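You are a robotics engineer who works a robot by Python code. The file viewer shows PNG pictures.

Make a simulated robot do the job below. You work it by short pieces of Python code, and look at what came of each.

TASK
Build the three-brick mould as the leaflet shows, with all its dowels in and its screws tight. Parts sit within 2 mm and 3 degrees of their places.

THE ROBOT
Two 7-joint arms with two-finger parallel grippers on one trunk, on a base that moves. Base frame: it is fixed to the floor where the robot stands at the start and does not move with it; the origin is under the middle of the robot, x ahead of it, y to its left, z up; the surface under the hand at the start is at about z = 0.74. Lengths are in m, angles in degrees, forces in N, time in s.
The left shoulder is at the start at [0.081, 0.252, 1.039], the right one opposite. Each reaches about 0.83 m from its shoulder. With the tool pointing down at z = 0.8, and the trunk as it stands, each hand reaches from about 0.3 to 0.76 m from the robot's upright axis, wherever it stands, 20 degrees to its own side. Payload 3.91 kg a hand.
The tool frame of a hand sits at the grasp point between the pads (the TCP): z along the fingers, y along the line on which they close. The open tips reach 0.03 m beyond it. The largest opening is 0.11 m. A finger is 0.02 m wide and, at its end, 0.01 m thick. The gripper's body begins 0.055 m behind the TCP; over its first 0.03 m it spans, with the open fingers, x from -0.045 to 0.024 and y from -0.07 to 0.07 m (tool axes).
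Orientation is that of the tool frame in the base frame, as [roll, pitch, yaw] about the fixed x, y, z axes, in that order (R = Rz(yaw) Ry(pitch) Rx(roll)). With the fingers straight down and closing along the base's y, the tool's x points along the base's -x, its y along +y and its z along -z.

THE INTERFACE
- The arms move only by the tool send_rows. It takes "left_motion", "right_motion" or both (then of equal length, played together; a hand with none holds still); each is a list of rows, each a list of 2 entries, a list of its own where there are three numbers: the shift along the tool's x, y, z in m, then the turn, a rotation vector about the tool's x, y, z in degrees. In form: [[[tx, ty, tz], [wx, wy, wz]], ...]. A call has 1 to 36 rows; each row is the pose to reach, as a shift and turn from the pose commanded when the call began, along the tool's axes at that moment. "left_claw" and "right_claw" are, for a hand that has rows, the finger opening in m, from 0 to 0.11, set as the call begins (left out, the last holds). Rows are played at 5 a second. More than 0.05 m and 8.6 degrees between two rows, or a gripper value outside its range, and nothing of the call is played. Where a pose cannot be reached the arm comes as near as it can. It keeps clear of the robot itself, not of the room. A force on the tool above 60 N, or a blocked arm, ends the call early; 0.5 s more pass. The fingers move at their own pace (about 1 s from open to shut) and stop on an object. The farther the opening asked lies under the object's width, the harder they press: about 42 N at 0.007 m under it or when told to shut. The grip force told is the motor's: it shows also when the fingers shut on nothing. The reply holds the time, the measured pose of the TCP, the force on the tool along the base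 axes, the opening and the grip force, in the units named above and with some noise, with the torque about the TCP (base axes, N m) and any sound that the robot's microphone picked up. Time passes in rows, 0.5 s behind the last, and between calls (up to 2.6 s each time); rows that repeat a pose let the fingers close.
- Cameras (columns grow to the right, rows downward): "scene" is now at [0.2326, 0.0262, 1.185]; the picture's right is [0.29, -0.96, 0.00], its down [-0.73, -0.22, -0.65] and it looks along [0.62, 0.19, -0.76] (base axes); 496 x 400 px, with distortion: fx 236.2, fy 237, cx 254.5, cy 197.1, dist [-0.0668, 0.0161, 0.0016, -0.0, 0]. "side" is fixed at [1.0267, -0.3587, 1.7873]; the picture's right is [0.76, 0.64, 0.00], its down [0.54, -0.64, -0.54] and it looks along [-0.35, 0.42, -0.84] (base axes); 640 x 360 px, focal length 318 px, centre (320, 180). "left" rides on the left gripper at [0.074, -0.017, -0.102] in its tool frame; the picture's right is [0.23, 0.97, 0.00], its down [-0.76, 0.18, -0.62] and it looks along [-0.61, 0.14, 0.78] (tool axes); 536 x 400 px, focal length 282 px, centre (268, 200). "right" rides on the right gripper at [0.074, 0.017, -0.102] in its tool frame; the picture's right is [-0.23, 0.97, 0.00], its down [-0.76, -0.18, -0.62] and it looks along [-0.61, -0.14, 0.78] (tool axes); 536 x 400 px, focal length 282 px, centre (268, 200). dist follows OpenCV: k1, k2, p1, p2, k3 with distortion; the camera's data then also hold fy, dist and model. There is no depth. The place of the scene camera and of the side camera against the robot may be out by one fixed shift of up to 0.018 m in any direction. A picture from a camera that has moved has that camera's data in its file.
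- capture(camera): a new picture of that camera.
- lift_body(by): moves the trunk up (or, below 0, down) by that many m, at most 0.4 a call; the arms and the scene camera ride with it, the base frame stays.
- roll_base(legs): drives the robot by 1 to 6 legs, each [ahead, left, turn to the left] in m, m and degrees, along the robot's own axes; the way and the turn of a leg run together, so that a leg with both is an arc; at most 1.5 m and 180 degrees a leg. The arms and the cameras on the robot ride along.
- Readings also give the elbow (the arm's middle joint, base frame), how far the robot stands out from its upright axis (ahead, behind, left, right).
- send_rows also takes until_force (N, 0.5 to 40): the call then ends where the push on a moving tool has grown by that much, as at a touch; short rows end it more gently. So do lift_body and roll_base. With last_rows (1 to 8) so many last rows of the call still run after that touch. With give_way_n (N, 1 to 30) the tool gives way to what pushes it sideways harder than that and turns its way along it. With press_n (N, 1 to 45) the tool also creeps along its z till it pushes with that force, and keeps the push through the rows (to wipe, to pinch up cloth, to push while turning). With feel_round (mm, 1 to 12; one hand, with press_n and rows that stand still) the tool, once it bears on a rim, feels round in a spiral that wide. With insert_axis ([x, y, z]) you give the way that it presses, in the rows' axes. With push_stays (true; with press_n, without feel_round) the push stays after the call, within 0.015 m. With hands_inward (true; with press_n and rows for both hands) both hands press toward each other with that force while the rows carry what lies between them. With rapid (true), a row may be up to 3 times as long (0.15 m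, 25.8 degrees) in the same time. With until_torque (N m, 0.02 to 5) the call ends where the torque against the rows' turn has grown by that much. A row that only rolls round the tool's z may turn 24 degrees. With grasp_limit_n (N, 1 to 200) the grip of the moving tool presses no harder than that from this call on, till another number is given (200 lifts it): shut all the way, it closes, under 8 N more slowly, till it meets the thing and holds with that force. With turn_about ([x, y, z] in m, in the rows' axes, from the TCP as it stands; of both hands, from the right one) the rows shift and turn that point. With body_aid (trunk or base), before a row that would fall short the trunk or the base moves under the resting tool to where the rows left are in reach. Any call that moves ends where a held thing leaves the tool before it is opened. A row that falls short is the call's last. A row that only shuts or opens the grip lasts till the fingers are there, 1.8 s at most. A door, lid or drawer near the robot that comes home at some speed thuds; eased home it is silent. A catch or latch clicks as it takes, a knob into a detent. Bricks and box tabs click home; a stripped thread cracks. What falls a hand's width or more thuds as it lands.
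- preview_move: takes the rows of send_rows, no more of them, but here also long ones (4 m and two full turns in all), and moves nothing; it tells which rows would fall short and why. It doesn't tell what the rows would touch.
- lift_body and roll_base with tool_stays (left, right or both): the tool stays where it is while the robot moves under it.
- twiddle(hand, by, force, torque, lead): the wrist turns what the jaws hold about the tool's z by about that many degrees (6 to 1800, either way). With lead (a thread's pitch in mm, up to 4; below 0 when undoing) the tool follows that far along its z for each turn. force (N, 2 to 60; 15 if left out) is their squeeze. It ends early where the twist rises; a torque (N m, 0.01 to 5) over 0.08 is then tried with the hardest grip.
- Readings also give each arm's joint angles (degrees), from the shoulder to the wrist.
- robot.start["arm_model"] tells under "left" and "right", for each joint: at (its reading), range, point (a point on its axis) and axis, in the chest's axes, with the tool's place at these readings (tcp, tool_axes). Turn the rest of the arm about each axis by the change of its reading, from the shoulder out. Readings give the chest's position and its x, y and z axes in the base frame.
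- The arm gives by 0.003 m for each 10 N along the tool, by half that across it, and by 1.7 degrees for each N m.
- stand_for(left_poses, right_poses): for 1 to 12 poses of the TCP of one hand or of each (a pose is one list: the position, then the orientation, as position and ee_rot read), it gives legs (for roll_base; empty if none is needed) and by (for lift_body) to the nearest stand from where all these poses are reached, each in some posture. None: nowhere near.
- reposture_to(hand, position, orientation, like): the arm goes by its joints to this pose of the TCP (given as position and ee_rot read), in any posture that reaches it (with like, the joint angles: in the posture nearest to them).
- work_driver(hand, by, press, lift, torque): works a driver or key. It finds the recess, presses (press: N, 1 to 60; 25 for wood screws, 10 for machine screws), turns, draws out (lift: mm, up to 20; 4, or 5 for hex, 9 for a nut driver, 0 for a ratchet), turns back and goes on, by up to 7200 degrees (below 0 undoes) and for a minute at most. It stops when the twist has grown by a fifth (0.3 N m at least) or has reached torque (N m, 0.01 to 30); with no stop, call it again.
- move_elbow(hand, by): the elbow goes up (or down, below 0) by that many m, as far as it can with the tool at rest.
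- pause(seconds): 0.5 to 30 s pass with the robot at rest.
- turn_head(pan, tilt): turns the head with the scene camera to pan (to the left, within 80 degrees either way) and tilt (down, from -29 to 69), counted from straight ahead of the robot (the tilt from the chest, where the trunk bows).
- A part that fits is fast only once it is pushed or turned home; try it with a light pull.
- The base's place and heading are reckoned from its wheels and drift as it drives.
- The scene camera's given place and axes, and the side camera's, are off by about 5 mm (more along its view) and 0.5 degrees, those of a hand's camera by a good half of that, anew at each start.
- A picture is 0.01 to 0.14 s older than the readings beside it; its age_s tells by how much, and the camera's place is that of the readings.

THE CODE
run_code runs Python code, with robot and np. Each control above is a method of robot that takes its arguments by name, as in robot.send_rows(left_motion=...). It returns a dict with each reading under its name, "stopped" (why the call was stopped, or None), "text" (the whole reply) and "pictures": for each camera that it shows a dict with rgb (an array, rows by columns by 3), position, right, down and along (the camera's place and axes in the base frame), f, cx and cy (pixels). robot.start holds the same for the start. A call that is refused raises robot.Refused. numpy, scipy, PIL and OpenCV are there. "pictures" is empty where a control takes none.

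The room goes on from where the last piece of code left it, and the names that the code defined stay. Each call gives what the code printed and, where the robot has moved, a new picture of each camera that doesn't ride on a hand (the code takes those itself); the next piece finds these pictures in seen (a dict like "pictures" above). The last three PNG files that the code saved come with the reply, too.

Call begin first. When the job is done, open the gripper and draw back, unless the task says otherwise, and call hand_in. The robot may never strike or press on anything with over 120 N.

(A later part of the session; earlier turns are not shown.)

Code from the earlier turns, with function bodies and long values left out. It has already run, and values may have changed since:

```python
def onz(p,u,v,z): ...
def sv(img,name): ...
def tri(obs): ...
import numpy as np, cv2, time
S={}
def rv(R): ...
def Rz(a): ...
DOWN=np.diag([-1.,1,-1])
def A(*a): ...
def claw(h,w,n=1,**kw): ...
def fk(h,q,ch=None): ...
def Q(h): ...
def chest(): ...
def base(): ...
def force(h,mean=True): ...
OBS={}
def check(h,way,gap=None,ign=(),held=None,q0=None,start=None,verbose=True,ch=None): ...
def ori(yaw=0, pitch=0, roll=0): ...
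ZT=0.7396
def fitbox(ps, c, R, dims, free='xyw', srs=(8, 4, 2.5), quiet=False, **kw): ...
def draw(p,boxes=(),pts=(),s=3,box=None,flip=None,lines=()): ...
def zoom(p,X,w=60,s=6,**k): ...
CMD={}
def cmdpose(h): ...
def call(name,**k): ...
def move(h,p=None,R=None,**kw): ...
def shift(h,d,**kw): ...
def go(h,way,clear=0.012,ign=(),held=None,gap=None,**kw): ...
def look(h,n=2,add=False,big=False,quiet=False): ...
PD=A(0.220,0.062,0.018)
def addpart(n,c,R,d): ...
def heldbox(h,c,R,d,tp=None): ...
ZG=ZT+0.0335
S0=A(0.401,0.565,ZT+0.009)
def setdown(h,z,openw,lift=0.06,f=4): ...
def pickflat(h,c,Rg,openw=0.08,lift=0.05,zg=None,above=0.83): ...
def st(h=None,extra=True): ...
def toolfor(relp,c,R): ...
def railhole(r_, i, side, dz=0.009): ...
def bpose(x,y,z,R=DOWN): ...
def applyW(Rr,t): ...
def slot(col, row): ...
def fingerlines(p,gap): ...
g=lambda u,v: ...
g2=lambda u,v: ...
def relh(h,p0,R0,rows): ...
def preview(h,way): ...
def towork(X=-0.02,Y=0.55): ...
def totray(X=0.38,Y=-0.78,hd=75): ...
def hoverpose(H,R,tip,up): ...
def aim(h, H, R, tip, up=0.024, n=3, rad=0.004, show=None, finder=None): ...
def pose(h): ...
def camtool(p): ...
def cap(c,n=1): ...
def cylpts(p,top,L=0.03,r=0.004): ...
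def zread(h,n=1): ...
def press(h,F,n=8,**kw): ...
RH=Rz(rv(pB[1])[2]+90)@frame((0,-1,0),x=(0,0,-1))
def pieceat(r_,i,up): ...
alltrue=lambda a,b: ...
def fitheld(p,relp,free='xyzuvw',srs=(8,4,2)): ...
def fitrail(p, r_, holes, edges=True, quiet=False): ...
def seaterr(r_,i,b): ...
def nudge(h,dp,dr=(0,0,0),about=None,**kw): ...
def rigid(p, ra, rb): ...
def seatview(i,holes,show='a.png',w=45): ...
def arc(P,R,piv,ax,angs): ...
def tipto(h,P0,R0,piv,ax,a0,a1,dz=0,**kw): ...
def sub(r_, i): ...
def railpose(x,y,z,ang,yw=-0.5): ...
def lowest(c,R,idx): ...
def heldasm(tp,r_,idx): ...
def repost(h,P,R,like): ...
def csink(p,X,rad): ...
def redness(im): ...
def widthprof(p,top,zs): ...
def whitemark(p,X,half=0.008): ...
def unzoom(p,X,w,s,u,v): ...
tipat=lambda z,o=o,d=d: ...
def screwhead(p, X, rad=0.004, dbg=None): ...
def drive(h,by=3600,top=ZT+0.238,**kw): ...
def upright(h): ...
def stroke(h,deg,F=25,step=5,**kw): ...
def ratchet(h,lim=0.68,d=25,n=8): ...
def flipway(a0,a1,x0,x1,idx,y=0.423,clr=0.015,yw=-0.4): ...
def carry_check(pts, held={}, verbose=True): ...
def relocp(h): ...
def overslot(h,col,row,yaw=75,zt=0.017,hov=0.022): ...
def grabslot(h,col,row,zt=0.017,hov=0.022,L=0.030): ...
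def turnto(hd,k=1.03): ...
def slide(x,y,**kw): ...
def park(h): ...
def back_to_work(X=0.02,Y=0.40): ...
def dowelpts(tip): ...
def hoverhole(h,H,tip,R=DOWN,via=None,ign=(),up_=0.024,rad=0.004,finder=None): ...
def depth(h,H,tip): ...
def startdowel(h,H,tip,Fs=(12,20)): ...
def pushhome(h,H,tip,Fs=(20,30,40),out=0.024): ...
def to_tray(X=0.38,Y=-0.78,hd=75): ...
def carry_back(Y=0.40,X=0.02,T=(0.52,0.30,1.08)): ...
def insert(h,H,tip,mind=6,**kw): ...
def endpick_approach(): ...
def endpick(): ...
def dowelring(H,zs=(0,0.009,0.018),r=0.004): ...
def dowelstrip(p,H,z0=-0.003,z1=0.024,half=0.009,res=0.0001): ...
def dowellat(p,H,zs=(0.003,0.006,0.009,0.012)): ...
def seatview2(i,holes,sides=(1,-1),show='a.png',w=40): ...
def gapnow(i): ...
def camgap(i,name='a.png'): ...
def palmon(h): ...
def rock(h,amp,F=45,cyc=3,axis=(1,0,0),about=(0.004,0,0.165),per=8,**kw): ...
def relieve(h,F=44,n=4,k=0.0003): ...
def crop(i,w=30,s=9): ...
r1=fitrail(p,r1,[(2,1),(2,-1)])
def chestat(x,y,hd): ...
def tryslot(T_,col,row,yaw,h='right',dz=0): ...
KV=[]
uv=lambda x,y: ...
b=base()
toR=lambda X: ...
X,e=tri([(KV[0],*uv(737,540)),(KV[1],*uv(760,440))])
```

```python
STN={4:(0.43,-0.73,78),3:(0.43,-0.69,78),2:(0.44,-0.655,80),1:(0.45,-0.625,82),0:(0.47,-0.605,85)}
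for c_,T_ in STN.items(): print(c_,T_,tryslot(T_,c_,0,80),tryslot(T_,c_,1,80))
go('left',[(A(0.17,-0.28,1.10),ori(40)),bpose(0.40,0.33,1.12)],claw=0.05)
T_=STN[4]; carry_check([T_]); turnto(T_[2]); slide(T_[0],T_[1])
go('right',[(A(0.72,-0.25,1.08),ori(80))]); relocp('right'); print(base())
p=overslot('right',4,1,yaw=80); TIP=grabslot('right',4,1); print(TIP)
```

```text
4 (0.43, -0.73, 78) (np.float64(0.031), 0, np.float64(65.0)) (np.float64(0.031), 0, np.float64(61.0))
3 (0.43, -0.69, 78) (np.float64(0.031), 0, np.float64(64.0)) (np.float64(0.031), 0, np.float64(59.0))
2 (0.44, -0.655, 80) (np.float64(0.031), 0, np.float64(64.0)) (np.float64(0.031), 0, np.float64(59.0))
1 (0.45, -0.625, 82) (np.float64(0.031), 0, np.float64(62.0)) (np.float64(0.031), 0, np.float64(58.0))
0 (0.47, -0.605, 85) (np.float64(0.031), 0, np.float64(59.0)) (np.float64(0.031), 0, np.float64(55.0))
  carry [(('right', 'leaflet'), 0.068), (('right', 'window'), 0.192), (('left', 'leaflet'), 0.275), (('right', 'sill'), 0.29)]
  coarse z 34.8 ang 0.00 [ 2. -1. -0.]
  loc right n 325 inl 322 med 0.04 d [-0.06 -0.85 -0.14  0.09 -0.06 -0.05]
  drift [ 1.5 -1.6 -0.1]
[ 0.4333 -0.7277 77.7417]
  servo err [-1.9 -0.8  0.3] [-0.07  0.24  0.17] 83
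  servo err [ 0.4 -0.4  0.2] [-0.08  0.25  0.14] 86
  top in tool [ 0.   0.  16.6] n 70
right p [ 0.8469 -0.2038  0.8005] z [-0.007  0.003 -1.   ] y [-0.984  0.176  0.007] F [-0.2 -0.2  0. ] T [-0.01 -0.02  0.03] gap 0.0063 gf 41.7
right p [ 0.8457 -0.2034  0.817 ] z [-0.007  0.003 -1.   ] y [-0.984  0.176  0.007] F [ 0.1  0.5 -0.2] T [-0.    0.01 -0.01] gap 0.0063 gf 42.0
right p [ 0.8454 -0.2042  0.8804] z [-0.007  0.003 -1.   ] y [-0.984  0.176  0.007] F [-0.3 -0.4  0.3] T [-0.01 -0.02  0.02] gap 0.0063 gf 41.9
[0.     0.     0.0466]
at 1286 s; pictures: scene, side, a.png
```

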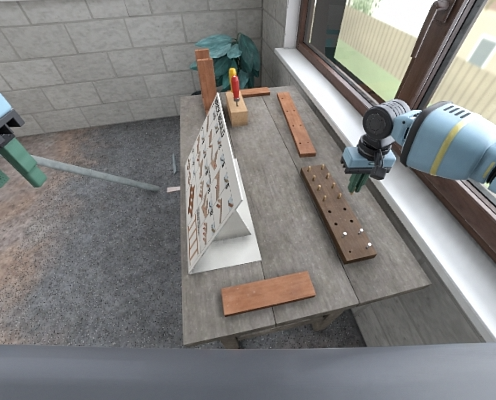

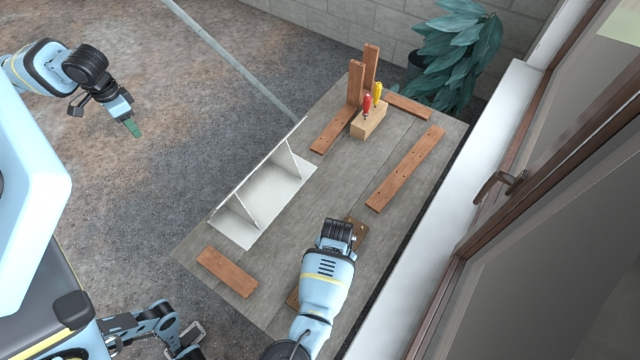

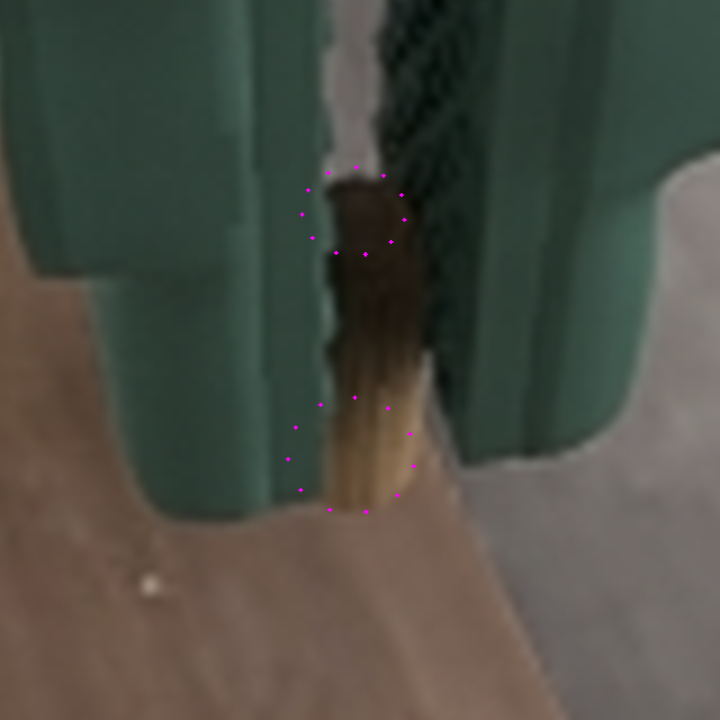

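```python
def park(h):
    P,R=bpose(0.56,-0.12,1.12) if h=='right' else bpose(0.40,0.33,1.12)
    pc,Rc=cmdpose(h); way=[(P,R)] if pc[2]>1.09 else [(A(pc[0],pc[1],1.10),Rc),(P,R)]
    return go(h,way,clear=0.008)
def to_tray(col):
    X,Y,hd=STN[col]; park('right')
    assert carry_check([(0.04,-0.26,0),(0.08,-0.74,0),(0.08,-0.74,hd),(X,-0.74,hd),(X,Y,hd)])>0.04
    slide(0.04,-0.26); relocp('right'); slide(0.08,-0.74); turnto(hd); slide(X,-0.74)
    go('right',[(A(0.72,-0.24,1.10),ori(80))]); relocp('right')
    if Y>-0.72: turnto(hd); slide(X,Y); relocp('right')
    print('base',base())
def carry_back(Y=0.40,X=0.02,T=(0.52,0.30,1.08)):
    pc,Rc=cmdpose('right'); go('right',[(pc+A(-0.05,0,0.10),Rc),bpose(0.56,-0.12,1.12)])
    b=base(); assert carry_check([(b[0],-0.74,b[2]),(0.08,-0.74,b[2]),(0.08,-0.74,0),(0.03,-0.26,0),(X,Y,0)])>0.04
    if b[1]>-0.71: slide(b[0],-0.74)
    slide(0.08,-0.74); turnto(0); slide(0.03,-0.26); relocp('right'); turnto(0); slide(X,Y); print('base',base())
    go('right',[(A(*T),DOWN)]); return relocp('right')
def pushhome(h,H,tip,Fs=(20,30),out=0.024,off=0.0045):
    press(h,2,3); claw(h,0.02,2)
    pc,Rc=cmdpose(h); xy=pc+Rc@A(tip[0],off,0)
    move(h,A(pc[0],pc[1],H[2]+out+0.030+0.008),Rc,step=0.008); move(h,A(xy[0],xy[1],H[2]+out+0.030+0.008),Rc,claw=0,hold=3)
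    so=lambda:round((pose(h)[0][2]-0.030-H[2])*1000,1)
    r=move(h,A(xy[0],xy[1],H[2]+0.030+0.004),Rc,step=0.0015,until_force=5); print('  touch: stands out',so())
    for F in Fs:
        r=press(h,F,7); print('  push',F,'stands out',so(),'F',force(h).round(1),'gap',S[h+'_finger_gap'])
        if r['stopped'] or S[h+'_finger_gap']>0.001: raise RuntimeError('push amiss')
    press(h,4,7); print('  eased: stands out',so(),'F',force(h).round(1)); CMD[h]=None
    if S[h+'_finger_gap']>0.001: raise RuntimeError('fingers parted')
    shift(h,[0,0,0.04],step=0.01,hold=1)
    p=cap(h,2); sv(zoom(p,H+A(0,0,0.01),50,7,pts=[H,H+A(0,0,0.0195)]),'a.png')
p=carry_back(); r1=fitrail(p,r1,[(2,1),(2,-1),(3,1),(3,-1)]); addpart('r1',*r1); addpart('piece',*sub(r1,0)); addpart('p1',*sub(r1,1))
H=hoverhole('right',railhole(r1,2,-1),TIP); st('right')
```

```text
carry [(('left', 'leaflet'), 0.068), (('right', 'leaflet'), 0.069), (('left', 'piece'), 0.112), (('left', 'p1'), 0.112)]
  coarse z 32.1 ang 0.75 [-1.  3. -0.]
  loc right n 308 inl 298 med 0.06 d [-0.66  1.02 -1.22 -0.05 -0.1   0.  ]
  drift [-1.6 -4.5  0.8]
base [ 0.0178  0.4168 -0.7879]
  coarse z 27.1 ang 0.75 [-1. -7. -0.]
  loc right n 224 inl 208 med 0.09 d [-0.28  1.02  1.58 -0.1   0.03 -0.3 ]
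  drift [ -2.  -11.    0.5]
  rail right [0.5148 0.4254 0.7486] yaw 92.07 holes 4
  hole [0.5322 0.3631 0.7576] d 7.6 q 0.78 hole-tip [ -1.8   0.5 -23.3] tilt [0.15 0.2  0.14]
  hole [0.5335 0.3641 0.7576] d 7.6 q 0.79 hole-tip [ -1.3   0.4 -22.3] tilt [0.24 0.04 0.03]
  e [-1.59  0.43]
  hole [0.5321 0.3639 0.7576] d 7.5 q 0.78 hole-tip [  0.3  -0.5 -21.4] tilt [0.29 0.2  0.06]
  hole [0.5318 0.3638 0.7576] d 7.6 q 0.78 hole-tip [  0.2  -0.4 -18.6] tilt [0.24 0.13 0.03]
  hole [0.5329 0.3635 0.7576] d 7.6 q 0.78 hole-tip [  0.5  -0.6 -21.5] tilt [0.11 0.15 0.07]
  e [ 0.34 -0.51]
right p [0.5328 0.3639 0.8252] z [ 0.002 -0.003 -1.   ] y [ 0.001  1.    -0.003] F [-0.1 -0.2  0. ] T [ 0.   -0.01  0.01] gap 0.0063 gf 41.8
    q [95.4, 12.9, -94.7, 77.2, 75.6, -78.5, 65.9] elbow [0.38  0.105 1.085]
at 1315 s; pictures: scene, side, a.png
```

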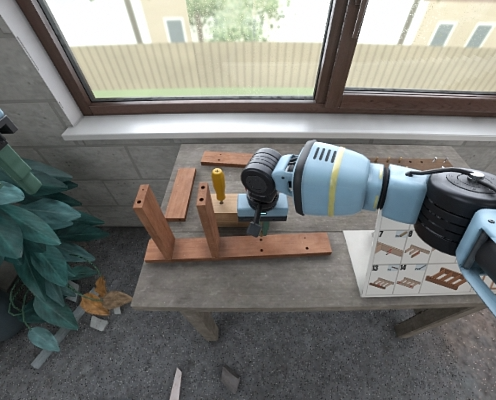

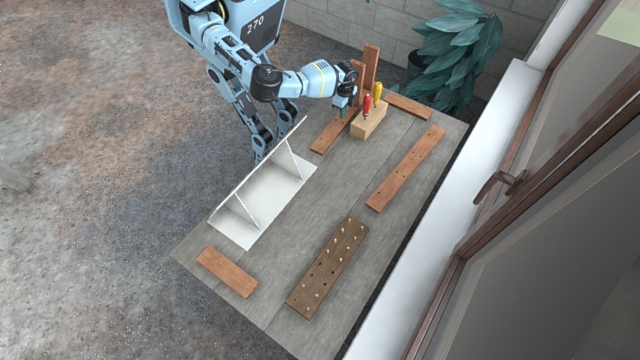

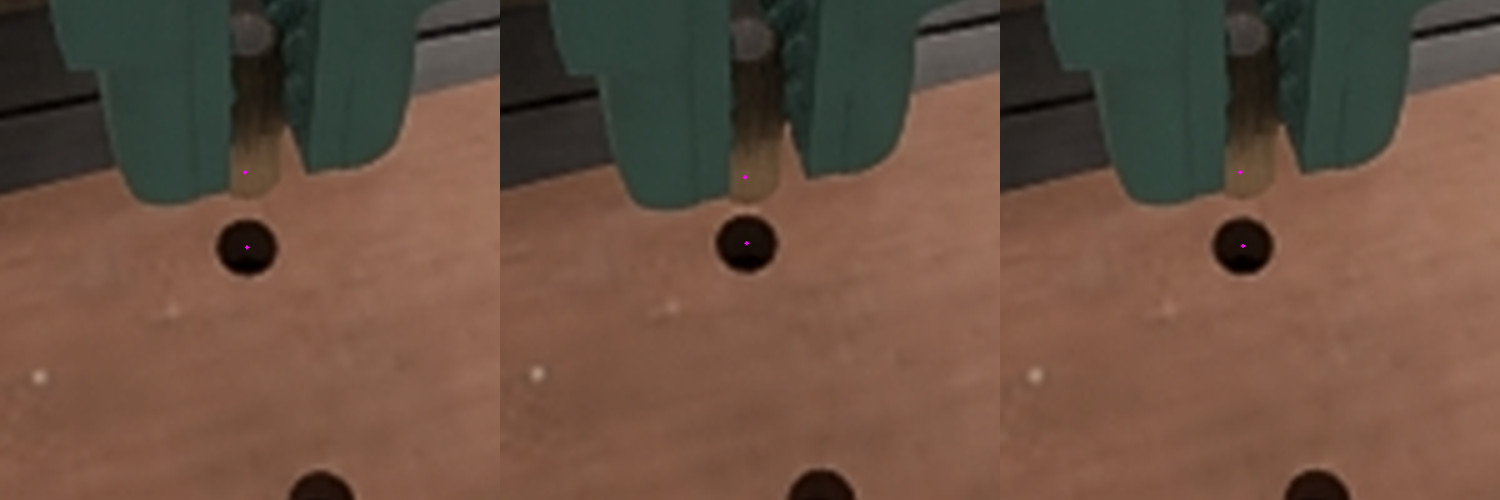

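```python
def armclear(h,dz=-0.04):
    pc,Rc=cmdpose(h); return check(h,[(pc+A(0,0,dz),Rc)],ign=('r1','table'))[0]
print(armclear('right')); eq=OBS['leaflet']; 
def startdowel(h,H,tip,Fs=(12,16)):
    pc,Rc=cmdpose(h); z0=H[2]+tip[2]
    move(h,A(pc[0],pc[1],z0+0.005),Rc,step=0.006)
    r=move(h,A(pc[0],pc[1],z0-0.008),Rc,step=0.0015,until_force=5); print('  touch depth',depth(h,H,tip),'F',force(h).round(1))
    for F in Fs:
        press(h,F,8); print('  press',F,'depth',depth(h,H,tip),'F',force(h).round(1),'gap',S[h+'_finger_gap'])
        if depth(h,H,tip)<2.0 or depth(h,H,tip)>8: break
    p=cap(h,2); tp,tR=p['tcp']; sv(zoom(p,H,45,8,pts=[H]+cylpts(p,tip-A(0,0,0.03))),'a.png')
if armclear('right')>0.015: insert('right',H,TIP)
```

```text
check right ikfail 0 q [ 92.  11. -96.  72.  74. -75.  64.] [('drivers/arm', 0.008), ('leaflet/arm', 0.019), ('block/body', 0.024), ('drivers/body', 0.024)]
0.007762189513258078
  check right ikfail 0 q [ 92.  11. -96.  72.  74. -75.  64.] [('drivers/arm', 0.008), ('leaflet/arm', 0.019), ('block/body', 0.024), ('drivers/body', 0.024)]
at 1315 s; pictures: none, as the robot has not moved
```

```python
call('move_elbow',hand='right',by=0.05); st('right'); print(armclear('right'))
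def recentre(h,H,tip,R=DOWN,rad=0.004,finder=None):
    for it in range(3):
        e,H=aim(h,H,R,tip,n=3,show='a.png',rad=rad,finder=finder); print('  e',(e*1000).round(2))
        if np.abs(e).max()<0.0006: nudge(h,A(e[0],e[1],0)*0.6); break
        nudge(h,A(e[0],e[1],0),hold=1)
    return H
nudge('right',A(0,0,0.003),hold=1)
H=recentre('right',H,TIP); insert('right',H,TIP)
```

```text
right p [0.5335 0.3653 0.8272] z [ 0.003 -0.002 -1.   ] y [ 0.001  1.    -0.002] F [ 0.3  0.4 -0.2] T [-0.    0.01  0.  ] gap 0.0063 gf 41.6
    q [106.3, 10.3, -111.7, 77.0, 89.3, -66.8, 67.5] elbow [0.396 0.119 1.137]
  check right ikfail 0 q [ 102.    9. -113.   72.   88.  -64.   66.] [('drivers/arm', 0.008), ('drivers/body', 0.024), ('block/body', 0.024), ('leaflet/arm', 0.024)]
0.0075337390718292485
  hole [0.5323 0.3645 0.7576] d 7.5 q 0.79 hole-tip [  0.3   0.3 -24.2] tilt [0.13 0.08 0.01]
  hole [0.5339 0.3657 0.7576] d 7.6 q 0.78 hole-tip [  0.7  -0.1 -22.8] tilt [0.16 0.17 0.06]
  hole [0.5321 0.3647 0.7576] d 7.5 q 0.78 hole-tip [  0.3  -0.1 -24.3] tilt [0.18 0.13 0.07]
  e [0.43 0.05]
  stopped: stopped in row 9 (right hand): the force on the tool changed by as much as was asked
  touch depth 4.5 F [ 0.1 -0.4 -0.5]
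  press 12 depth 8.6 F [-1.3 -1.9  9.8] gap 0.0063
  stopped: stopped in row 10 (right hand): the force on the tool changed by as much as was asked
  touch: stands out 23.1
  push 20 stands out 21.2 F [-3.1 -2.4 15.9] gap 0.0002
  push 30 stands out 17.4 F [-4.9 -4.1 27.7] gap 0.0002
  eased: stands out 17.7 F [-1.4 -0.5  6.9]
at 1336 s; pictures: scene, side, a.png
```

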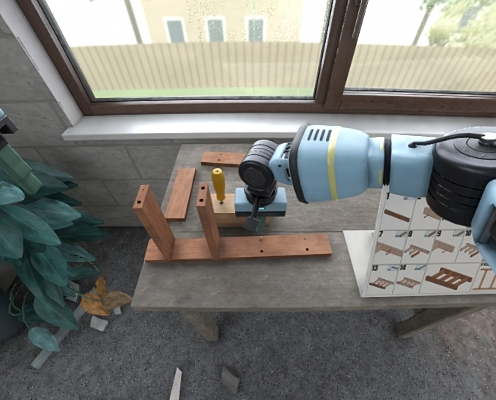

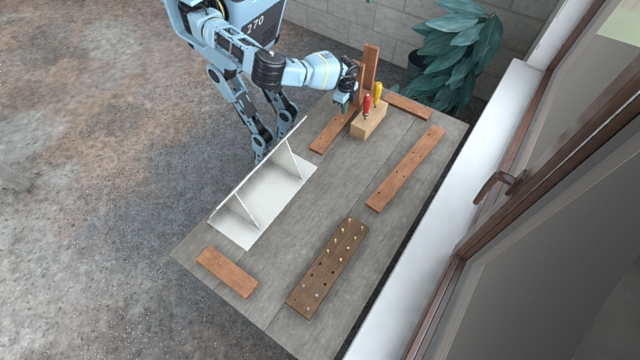

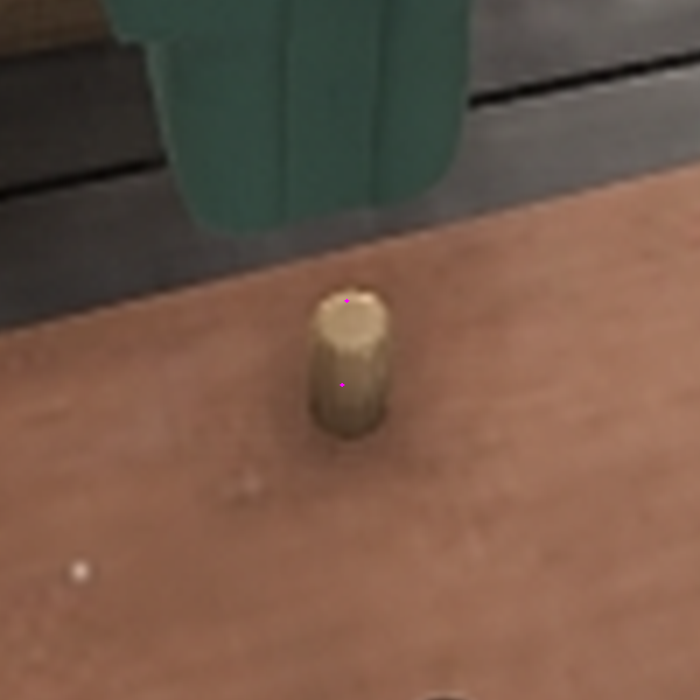

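```python
import shutil
def fetch(col,row,Y=0.43,T=(0.52,0.32,1.08)):
    to_tray(col); overslot('right',col,row,yaw=80); tip=grabslot('right',col,row); print('tip',tip); shutil.copy('a.png','pick.png')
    assert 0.005<S['right_finger_gap']<0.008
    return tip,carry_back(Y=Y,T=T)
def updasm(n):
    addpart('r1',*r1)
    for i in range(n): addpart('piece' if i==0 else 'p%d'%i,*sub(r1,i))
TIP,p=fetch(3,0)
r1=fitrail(p,r1,[(2,1),(3,1),(3,-1)]); updasm(2)
H=hoverhole('right',railhole(r1,2,1),TIP); st('right'); print(armclear('right'))
```

```text
carry [(('right', 'leaflet'), 0.066), (('left', 'leaflet'), 0.069), (('left', 'piece'), 0.113), (('left', 'p1'), 0.113)]
  coarse z 30.5 ang 0.75 [-1.  8. -0.]
  loc right n 275 inl 263 med 0.05 d [ 0.36  2.25 -1.17 -0.16  0.01 -0.29]
  drift [0.1 4.7 0.5]
  coarse z 34.6 ang -0.75 [ 1.  1. -0.]
  loc right n 424 inl 422 med 0.04 d [-0.11 -1.41  0.34  0.13 -0.07  0.19]
  drift [-4.5  3.1 -0.6]
  coarse z 34.6 ang 0.00 [ 1. -1. -0.]
  loc right n 386 inl 379 med 0.04 d [-0.58 -0.72  0.35  0.04 -0.07 -0.09]
  drift [-0.4 -1.3 -0.1]
base [ 0.4275 -0.6888 77.7957]
  servo err [-1.4 -1.7  1.1] [ 0.09  0.41 -0.04] 115
  servo err [-1.1  0.2 -0.3] [-0.04 -0.08 -0.05] 120
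  servo err [ 0.3 -0.3 -0.5] [-0.04 -0.06 -0.05] 122
  top in tool [-0.   0.4 16.3] n 84
right p [ 0.7981 -0.1587  0.8016] z [-0.002  0.    -1.   ] y [-0.985  0.172  0.002] F [-0.  -0.3  0.5] T [-0.02  0.01 -0.01] gap 0.0062 gf 41.7
right p [ 0.796  -0.1591  0.819 ] z [-0.002  0.    -1.   ] y [-0.985  0.172  0.002] F [-0.1 -0.2 -0.3] T [-0.03  0.01  0.  ] gap 0.0062 gf 42.1
right p [ 0.7973 -0.1596  0.8784] z [-0.003  0.001 -1.   ] y [-0.985  0.172  0.003] F [-0.1 -0.3  0.4] T [-0.03 -0.02 -0.03] gap 0.0062 gf 42.4
tip [-0.      0.      0.0463]
  carry [(('left', 'leaflet'), 0.067), (('right', 'leaflet'), 0.07), (('left', 'piece'), 0.111), (('left', 'p1'), 0.111)]
  coarse z 31.2 ang 1.50 [-3. 10. -0.]
  loc right n 301 inl 296 med 0.05 d [-1.13  0.78 -1.84 -0.04 -0.06 -0.4 ]
  drift [-3.1 -2.1  1.1]
base [ 0.0224  0.444  -0.3781]
  coarse z 26.9 ang 0.00 [ 1. -7. -0.]
  loc right n 225 inl 206 med 0.09 d [-0.66 -0.66  0.11 -0.04 -0.05  0.32]
  drift [ -0.4 -10.4   0.3]
  rail right [0.5128 0.4254 0.7486] yaw 91.62 holes 3
  hole [0.4979 0.3647 0.7576] d 7.5 q 0.78 hole-tip [  0.8   1.4 -23.6] tilt [0.07 0.01 0.3 ]
  hole [0.498  0.3647 0.7576] d 7.5 q 0.78 hole-tip [ -0.2   1.3 -22.3] tilt [0.04 0.1  0.19]
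  e [0.3  1.35]
  hole [0.4981 0.3659 0.7576] d 7.6 q 0.79 hole-tip [  0.6  -0.3 -23.1] tilt [0.04 0.07 0.25]
  hole [0.4975 0.364  0.7576] d 7.5 q 0.78 hole-tip [ -0.1  -0.2 -19.7] tilt [0.21 0.02 0.23]
  hole [0.4983 0.3658 0.7576] d 7.6 q 0.79 hole-tip [  0.3  -0.3 -22. ] tilt [0.07 0.07 0.22]
  e [ 0.24 -0.28]
right p [0.498  0.3653 0.8274] z [-0.    -0.002 -1.   ] y [ 0.003  1.    -0.002] F [0.3 0.1 0.1] T [ 0.01  0.01 -0.02] gap 0.0062 gf 41.7
    q [103.7, 19.1, -107.7, 90.7, 81.3, -70.0, 74.6] elbow [0.391 0.098 1.125]
  check right ikfail 0 q [ 100.   18. -109.   87.   79.  -67.   73.] [('leaflet/arm', 0.023), ('p1/body', 0.04), ('drivers/arm', 0.042), ('block/body', 0.042)]
0.02336634448272673
at 1400 s; pictures: scene, side, pick.png, a.png
```

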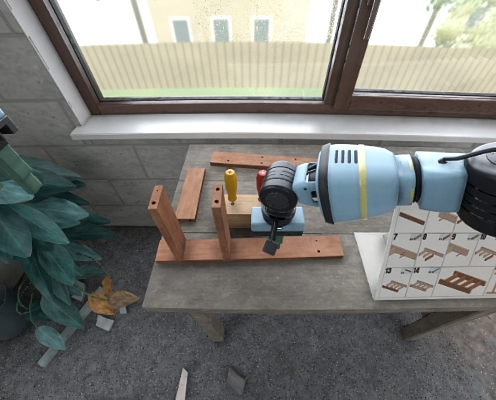

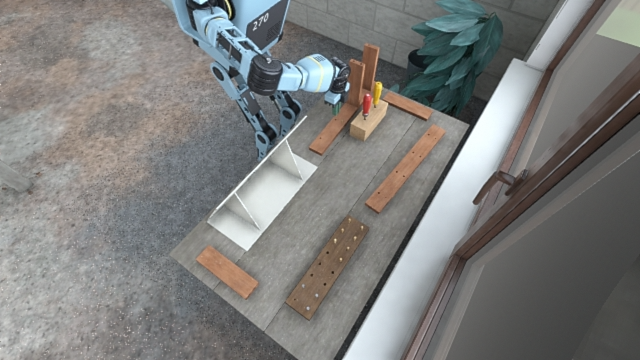

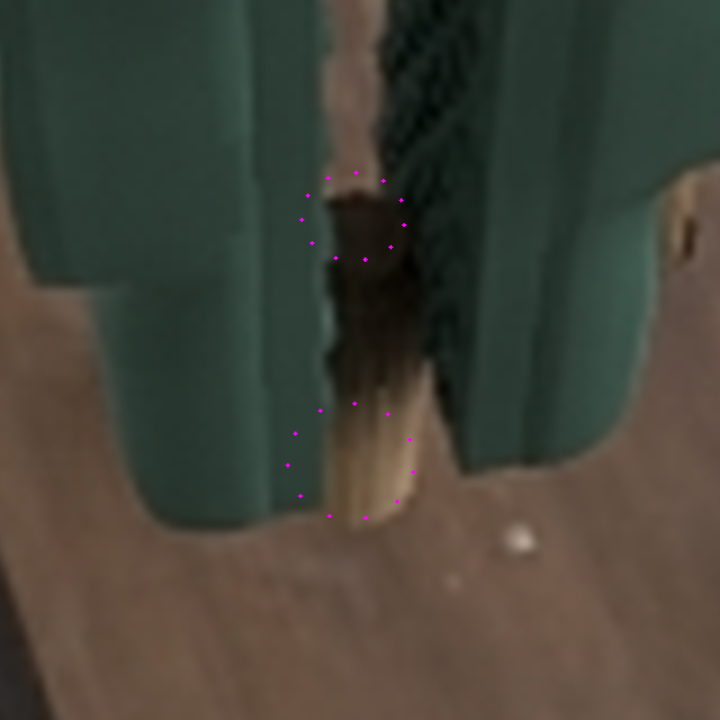

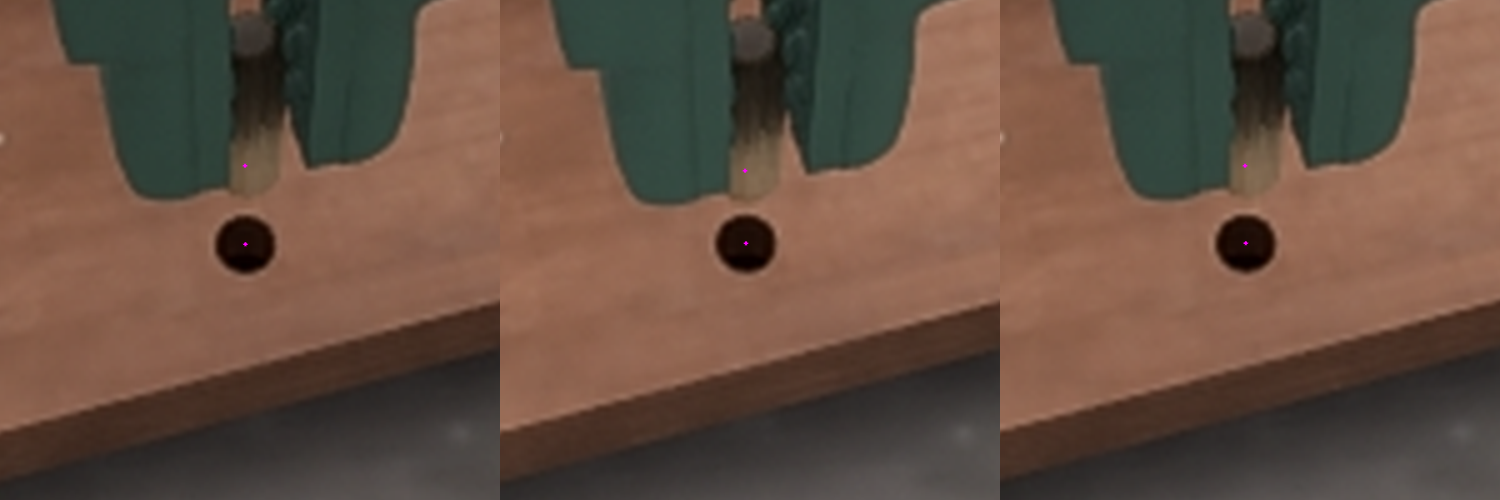

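```python
insert('right',H,TIP); shutil.copy('a.png','b.png')
park('right'); slide(0.04,-0.22); relocp('right')
go('right',[(A(0.60,-0.42,1.09),DOWN)],claw=0.08); p=look('right',3)
pD=fitbox([p],A(0.565,-0.385,ZT+0.009),Rz(0),PD,'xyw',srs=(20,10,4,2.5)); sv(draw(p,boxes=[pD],s=2),'a.png')
```

```text
stopped: stopped in row 9 (right hand): the force on the tool changed by as much as was asked
  touch depth 4.0 F [1.7 0.2 0.4]
  press 12 depth 5.7 F [-1.5 -1.8 10.1] gap 0.0062
  press 16 depth 10.0 F [-1.1 -2.5 13.9] gap 0.0062
  stopped: stopped in row 10 (right hand): the force on the tool changed by as much as was asked
  touch: stands out 20.6
  push 20 stands out 20.8 F [-2.8 -3.  16.9] gap 0.0
  push 30 stands out 16.9 F [-4.5 -5.  27.8] gap 0.0
  eased: stands out 18.4 F [-0.5 -0.5  6.6]
  coarse z 32.9 ang 0.00 [ 2. 13. -0.]
  loc right n 313 inl 309 med 0.05 d [ 1.04  0.17 -1.32 -0.07  0.01  0.32]
  drift [ 2.4 10.   0.3]
  loc right n 276 inl 258 med 0.05 d [-0.06 -0.23 -0.41 -0.02 -0.04  0.06]
  box c [ 0.5585 -0.388   0.7486] rv [ 0.    0.   -0.96] dims [0.22  0.062 0.018] n 70 med 0.23 sd [0.2  0.24 0.25]
at 1430 s; pictures: scene, side, b.png, a.png
```

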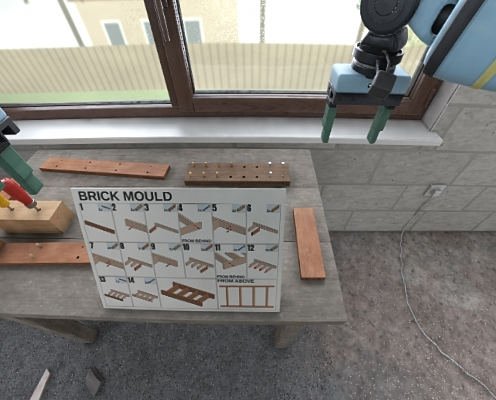

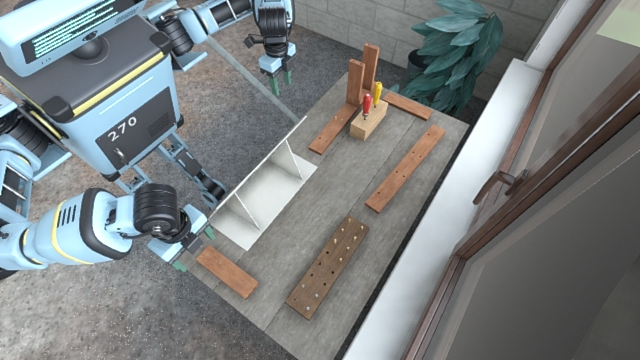

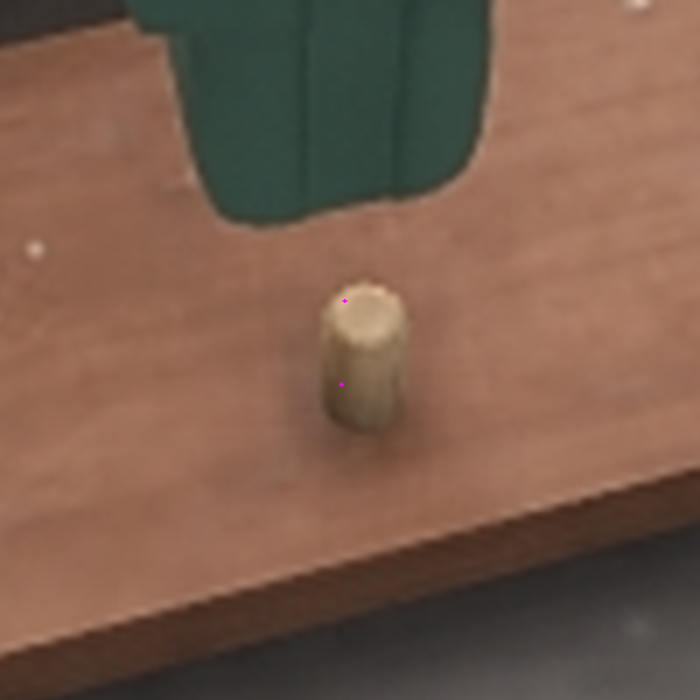

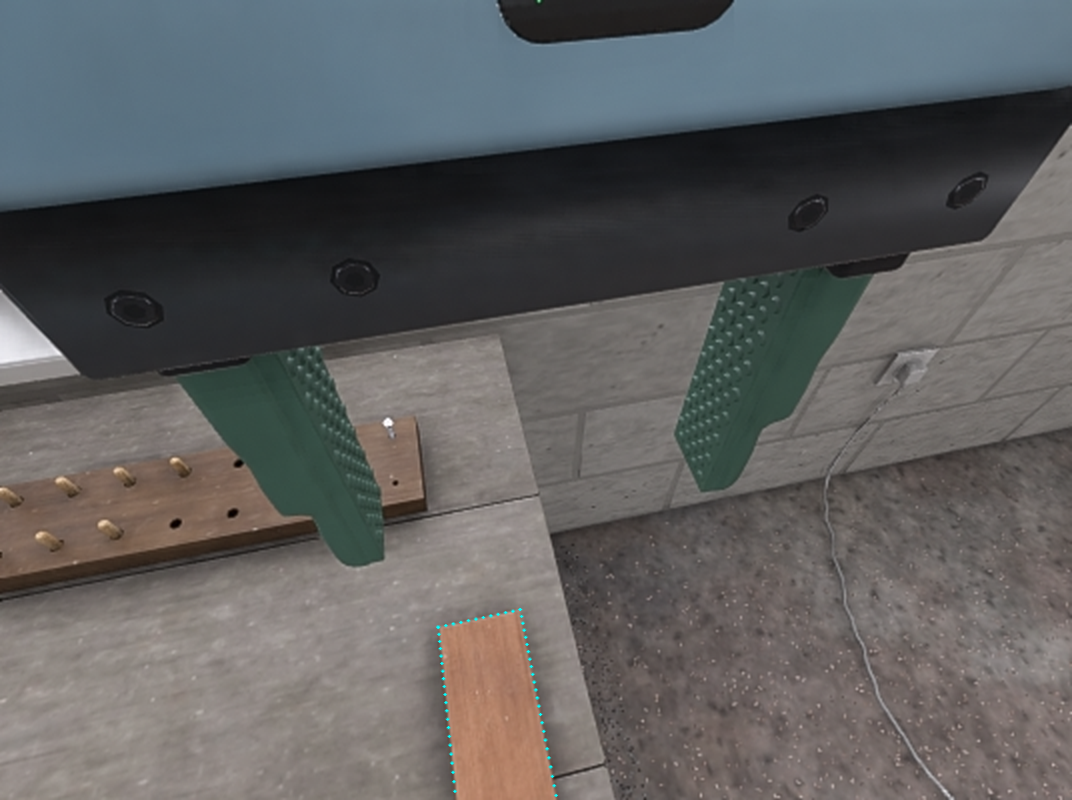

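```python
yd=rv(pD[1])[2]; Rg=ori(yd); G=pD[0]+pD[1]@A(-0.02,0,0)
way=[(A(G[0],G[1]-0.02,0.98),Rg),(A(G[0],G[1],0.84),Rg)]
print(check('right',way+[(A(G[0],G[1],ZG),Rg)],gap=0.08,ign=('table',)))
go('right',way,clear=0.008); st('right')
p=look('right',2); pD=fitbox([p],*pD,'xyw'); sv(draw(p,boxes=[pD],s=2),'a.png')
print(check('right',[(A(G[0],G[1],ZG),Rg)],gap=0.08,ign=('table',)))
```

```text
check right ikfail 0 q [  94.   31. -104.   88.   75.  -67.   62.] [('leaflet/body', 0.01), ('leaflet/arm', 0.021), ('leaflet/fing', 0.027), ('leaflet/cam', 0.042)]
(np.float64(0.010250504674004346), 0, array([  94.413 ,   31.076 , -103.5355,   87.5346,   75.058 ,  -67.4623,   62.1714]))
right p [ 0.5392 -0.3881  0.8404] z [ 0.     0.002 -1.   ] y [0.02  1.    0.002] F [-0.5 -0.9 -0.8] T [-0.    0.01 -0.03] gap 0.0802 gf 0.1
    q [101.5, 33.6, -102.4, 93.9, 79.9, -72.8, 63.9] elbow [ 0.381 -0.634  1.127]
  loc: too few matches 0
  box c [ 0.5402 -0.3886  0.7486] rv [ 0.    0.   -0.84] dims [0.22  0.062 0.018] n 73 med 0.45 sd [25.    0.41  0.1 ]
  check right ikfail 0 q [  95.   31. -105.   87.   76.  -67.   62.] [('leaflet/body', 0.01), ('leaflet/arm', 0.021), ('leaflet/fing', 0.027), ('leaflet/cam', 0.042)]
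(np.float64(0.01025050467400429), 0, array([  95.2266,   30.7333, -104.8173,   87.0908,   75.9265,  -66.6247,   62.0789]))
at 1432 s; pictures: scene, side, a.png
```

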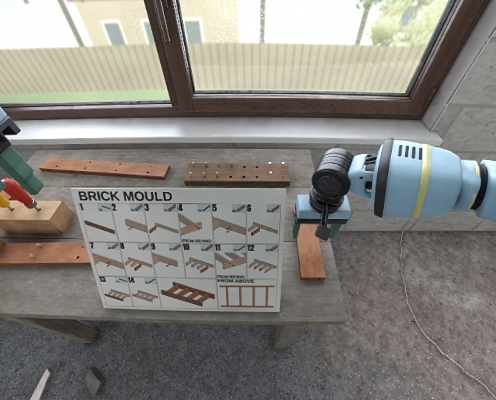

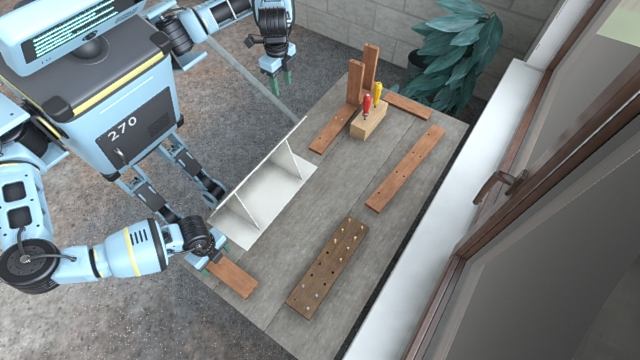

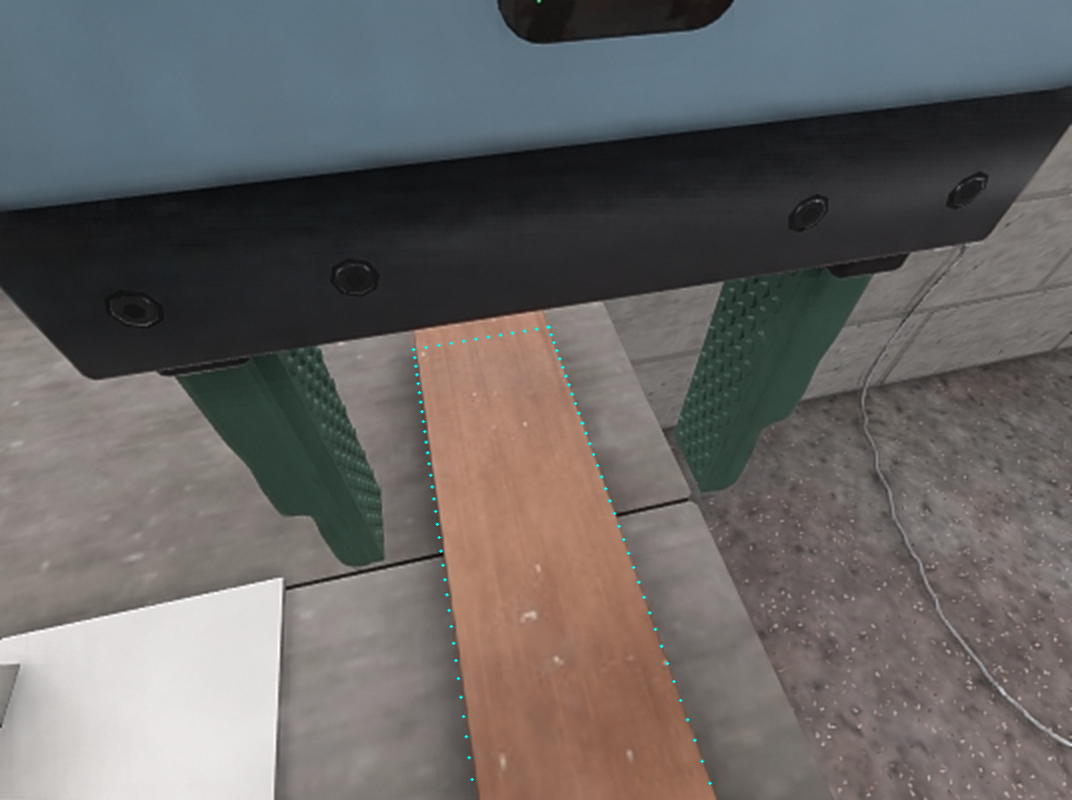

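```python
pD=(A(0.5585,-0.3885,0.7486),Rz(-0.9),PD)
tp=pickflat('right',G,Rg)
relC=(tp[1].T@(pD[0]-tp[0]),tp[1].T@pD[1]); relC[0][1]=0; print(relC)
HC=heldbox('right',*pD,tp=tp)
pc,Rc=cmdpose('right')
go('right',[(A(pc[0],pc[1]-0.03,0.90),Rc),(A(pc[0],pc[1]-0.03,1.12),Rc),bpose(0.54,-0.12,1.12,ori(45))],held=HC,clear=0.008)
print(carry_check([(0.02,0.43,0)],held={'right':HC}))
slide(0.02,0.43); print(base())
go('right',[(A(0.50,0.32,1.09),ori(45))],held=HC); p=relocp('right'); st()
```

```text
right p [ 0.5388 -0.3878  0.7734] z [-0.    -0.003 -1.   ] y [ 0.016  1.    -0.003] F [-0.2 -0.2  0.2] T [-0.03 -0.03  0.  ] gap 0.0616 gf 41.5
right p [ 0.5392 -0.387   0.8246] z [-0.002 -0.003 -1.   ] y [ 0.016  1.    -0.003] F [-0.1  0.1 -1.1] T [ 0.02 -0.01  0.  ] gap 0.0616 gf 42.4
(array([-0.0197,  0.    ,  0.0248]), array([[-1.    ,  0.0006, -0.    ],
       [ 0.0006,  1.    , -0.0035],
       [-0.    , -0.0035, -1.    ]]))
  carry [(('right', 'leaflet'), 0.064), (('left', 'leaflet'), 0.07), (('right', 'p1'), 0.108), (('left', 'piece'), 0.112)]
0.06374651203187542
[ 0.0192  0.4371 -0.2371]
  coarse z 25.6 ang 0.00 [-0. -5. -0.]
  loc right n 153 inl 141 med 0.07 d [-0.73  1.09 -0.66 -0.05 -0.17  0.27]
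  drift [-1.3 -6.2  0.3]
left p [0.4218 0.7615 1.121 ] z [-0.002 -0.002 -1.   ] y [-0.009  1.    -0.002] F [-0.3  0.8 -0.2] T [-0.01  0.04  0.03] gap 0.0505 gf 0.1
    q [134.9, 67.3, -93.5, 117.5, 106.2, -101.5, 51.9] elbow [0.21  0.977 1.242]
right p [0.4986 0.3166 1.0891] z [ 0.004 -0.001 -1.   ] y [-0.709  0.705 -0.003] F [ 0.8  0.4 -1.5] T [-0.04  0.02 -0.02] gap 0.0616 gf 41.7
    q [121.7, 30.0, -86.0, 99.7, 99.7, -97.3, 25.4] elbow [0.368 0.04  1.232]
at 1449 s; pictures: scene, side
```

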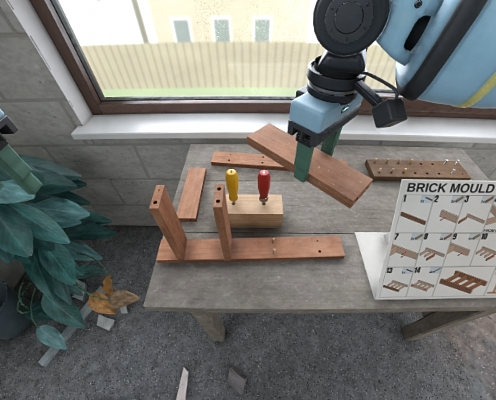

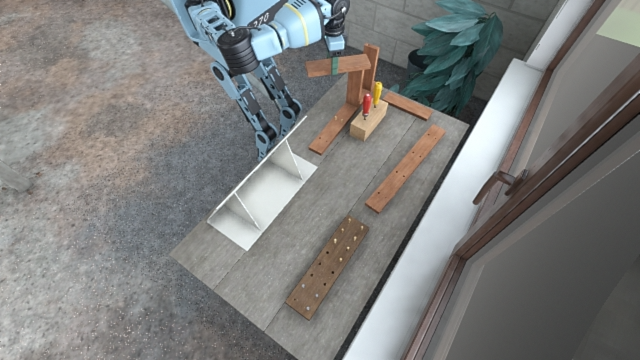

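```python
Ps,Rs_=toolfor(relC,S0,Rz(90)); print(Ps,rv(Rs_@ori(90).T))
way=[(A(0.40,0.42,1.06),Rs_),(A(0.392,Ps[1],1.0),Rs_),(A(0.392,Ps[1],0.86),Rs_),(Ps+A(0,0,0.03),Rs_)]
print(check('right',way,held=HC)); go('right',way,held=HC,clear=0.008); st('right')
setdown('right',Ps[2],0.08,lift=0.07)
p=look('right',3); pS=fitbox([p],S0,Rz(90),PD,'xyw'); sv(draw(p,boxes=[pS],s=2),'a.png')
```

```text
[0.4009 0.5453 0.7734] [-0.0001 -0.2    -0.0371]
  check right ikfail 0 q [  97.   -8. -107.   80.   77.  -74.    2.] [('piece/body', 0.01), ('piece/arm', 0.016), ('p1/arm', 0.016), ('p1/body', 0.024)]
(np.float64(0.00962843612755182), 0, array([  96.585 ,   -7.577 , -106.6333,   80.3598,   76.6203,  -73.575 ,    2.3068]))
right p [0.3979 0.5438 0.8028] z [ 0.002  0.002 -1.   ] y [-1.    -0.002 -0.002] F [ 0.7 -0.8 -1.1] T [-0.02 -0.02 -0.03] gap 0.0616 gf 41.3
    q [96.5, -7.2, -106.7, 81.1, 76.4, -73.4, 2.6] elbow [0.384 0.248 1.088]
  stopped: stopped in row 7 (right hand): the force on the tool changed by as much as was asked
right p [0.3979 0.5447 0.7732] z [ 0.002  0.    -1.   ] y [-1.    -0.002 -0.002] F [ 0.3 -0.2 -0.4] T [-0.1   0.02 -0.02] gap 0.0616 gf 42.1
  loc right n 19 inl 16 med 0.09 d [-0.9  -0.39  0.93 -0.01 -0.04  0.2 ]
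  box c [0.399  0.5668 0.7486] rv [ 0.    0.   90.31] dims [0.22  0.062 0.018] n 90 med 0.06 sd [ 0.14 25.    0.05]
at 1459 s; pictures: scene, side, a.png
```

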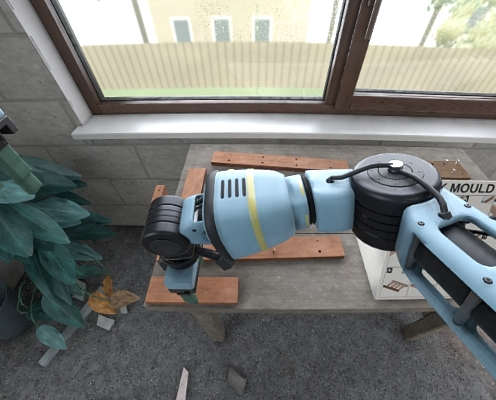

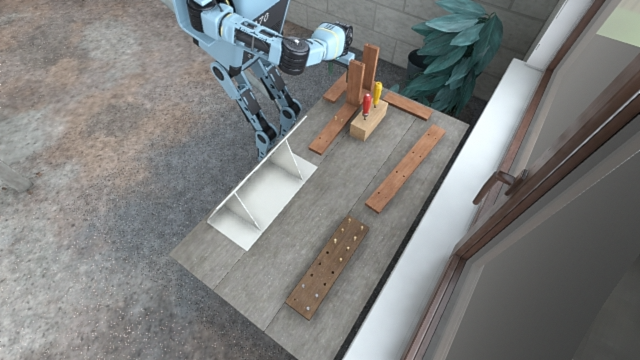

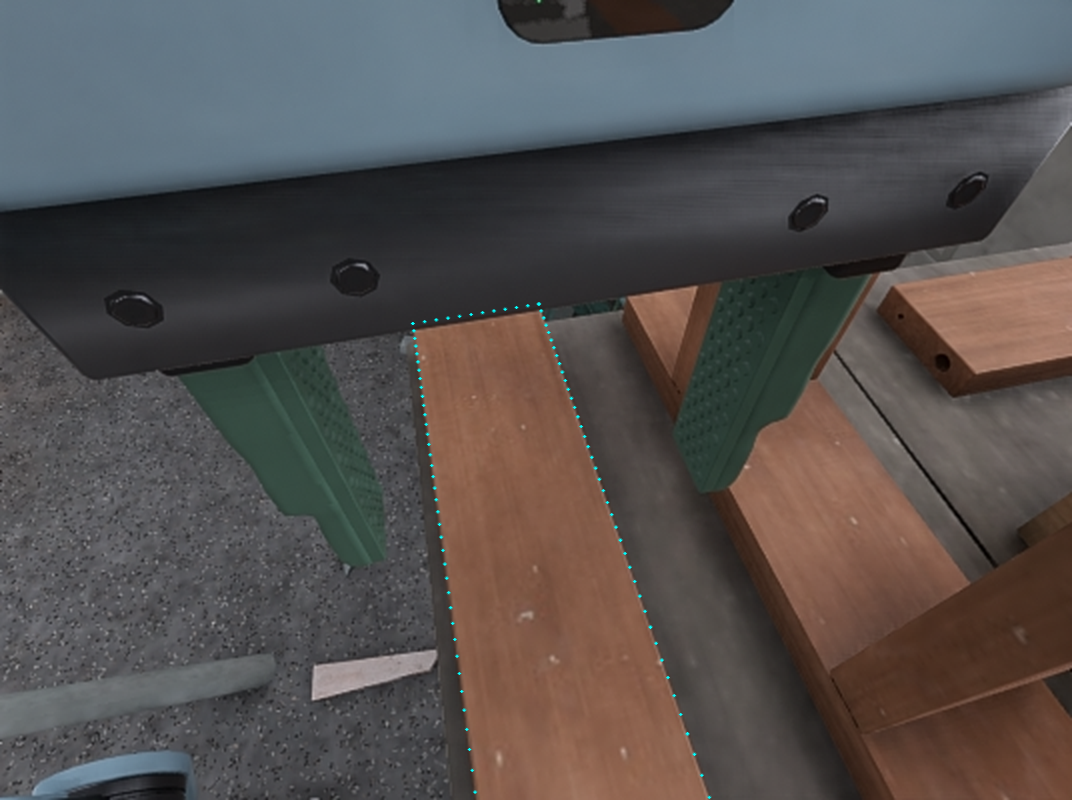

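```python
pS=(A(0.399,0.5648,0.7486),pS[1],PD); addpart('pS',*pS); XB=pS[0][0]
pc,Rc=cmdpose('right')
go('right',[(A(0.385,pc[1],0.87),Rc),(A(0.38,0.50,1.0),Rc),(A(0.40,0.30,1.06),ori(45)),(A(0.42,0.22,1.10),ori(20))],clear=0.008)
def endpick_approach():
    way=[(A(0.40,0.77,1.0),ori(-60)),(A(0.40,0.76,0.89),ori(-90)),(A(XB,0.75,0.84),ori(-90,0,-45)),(A(XB,0.73,0.756),RH)]
    go('left',way,claw=0.08,clear=0.01); st('left')
endpick_approach()
p=cap('left',2); sv(draw(p,boxes=[pS],s=2),'a.png')
```

```text
left p [0.3987 0.7293 0.7564] z [-0.006 -1.     0.   ] y [ 1.    -0.006  0.002] F [-0.1 -0.2  0. ] T [0.03 0.02 0.  ] gap 0.0802 gf 0.1
    q [48.7, 49.6, -67.3, 57.1, 165.0, -85.4, -134.3] elbow [0.186 0.919 0.977]
at 1470 s; pictures: scene, side, a.png
```

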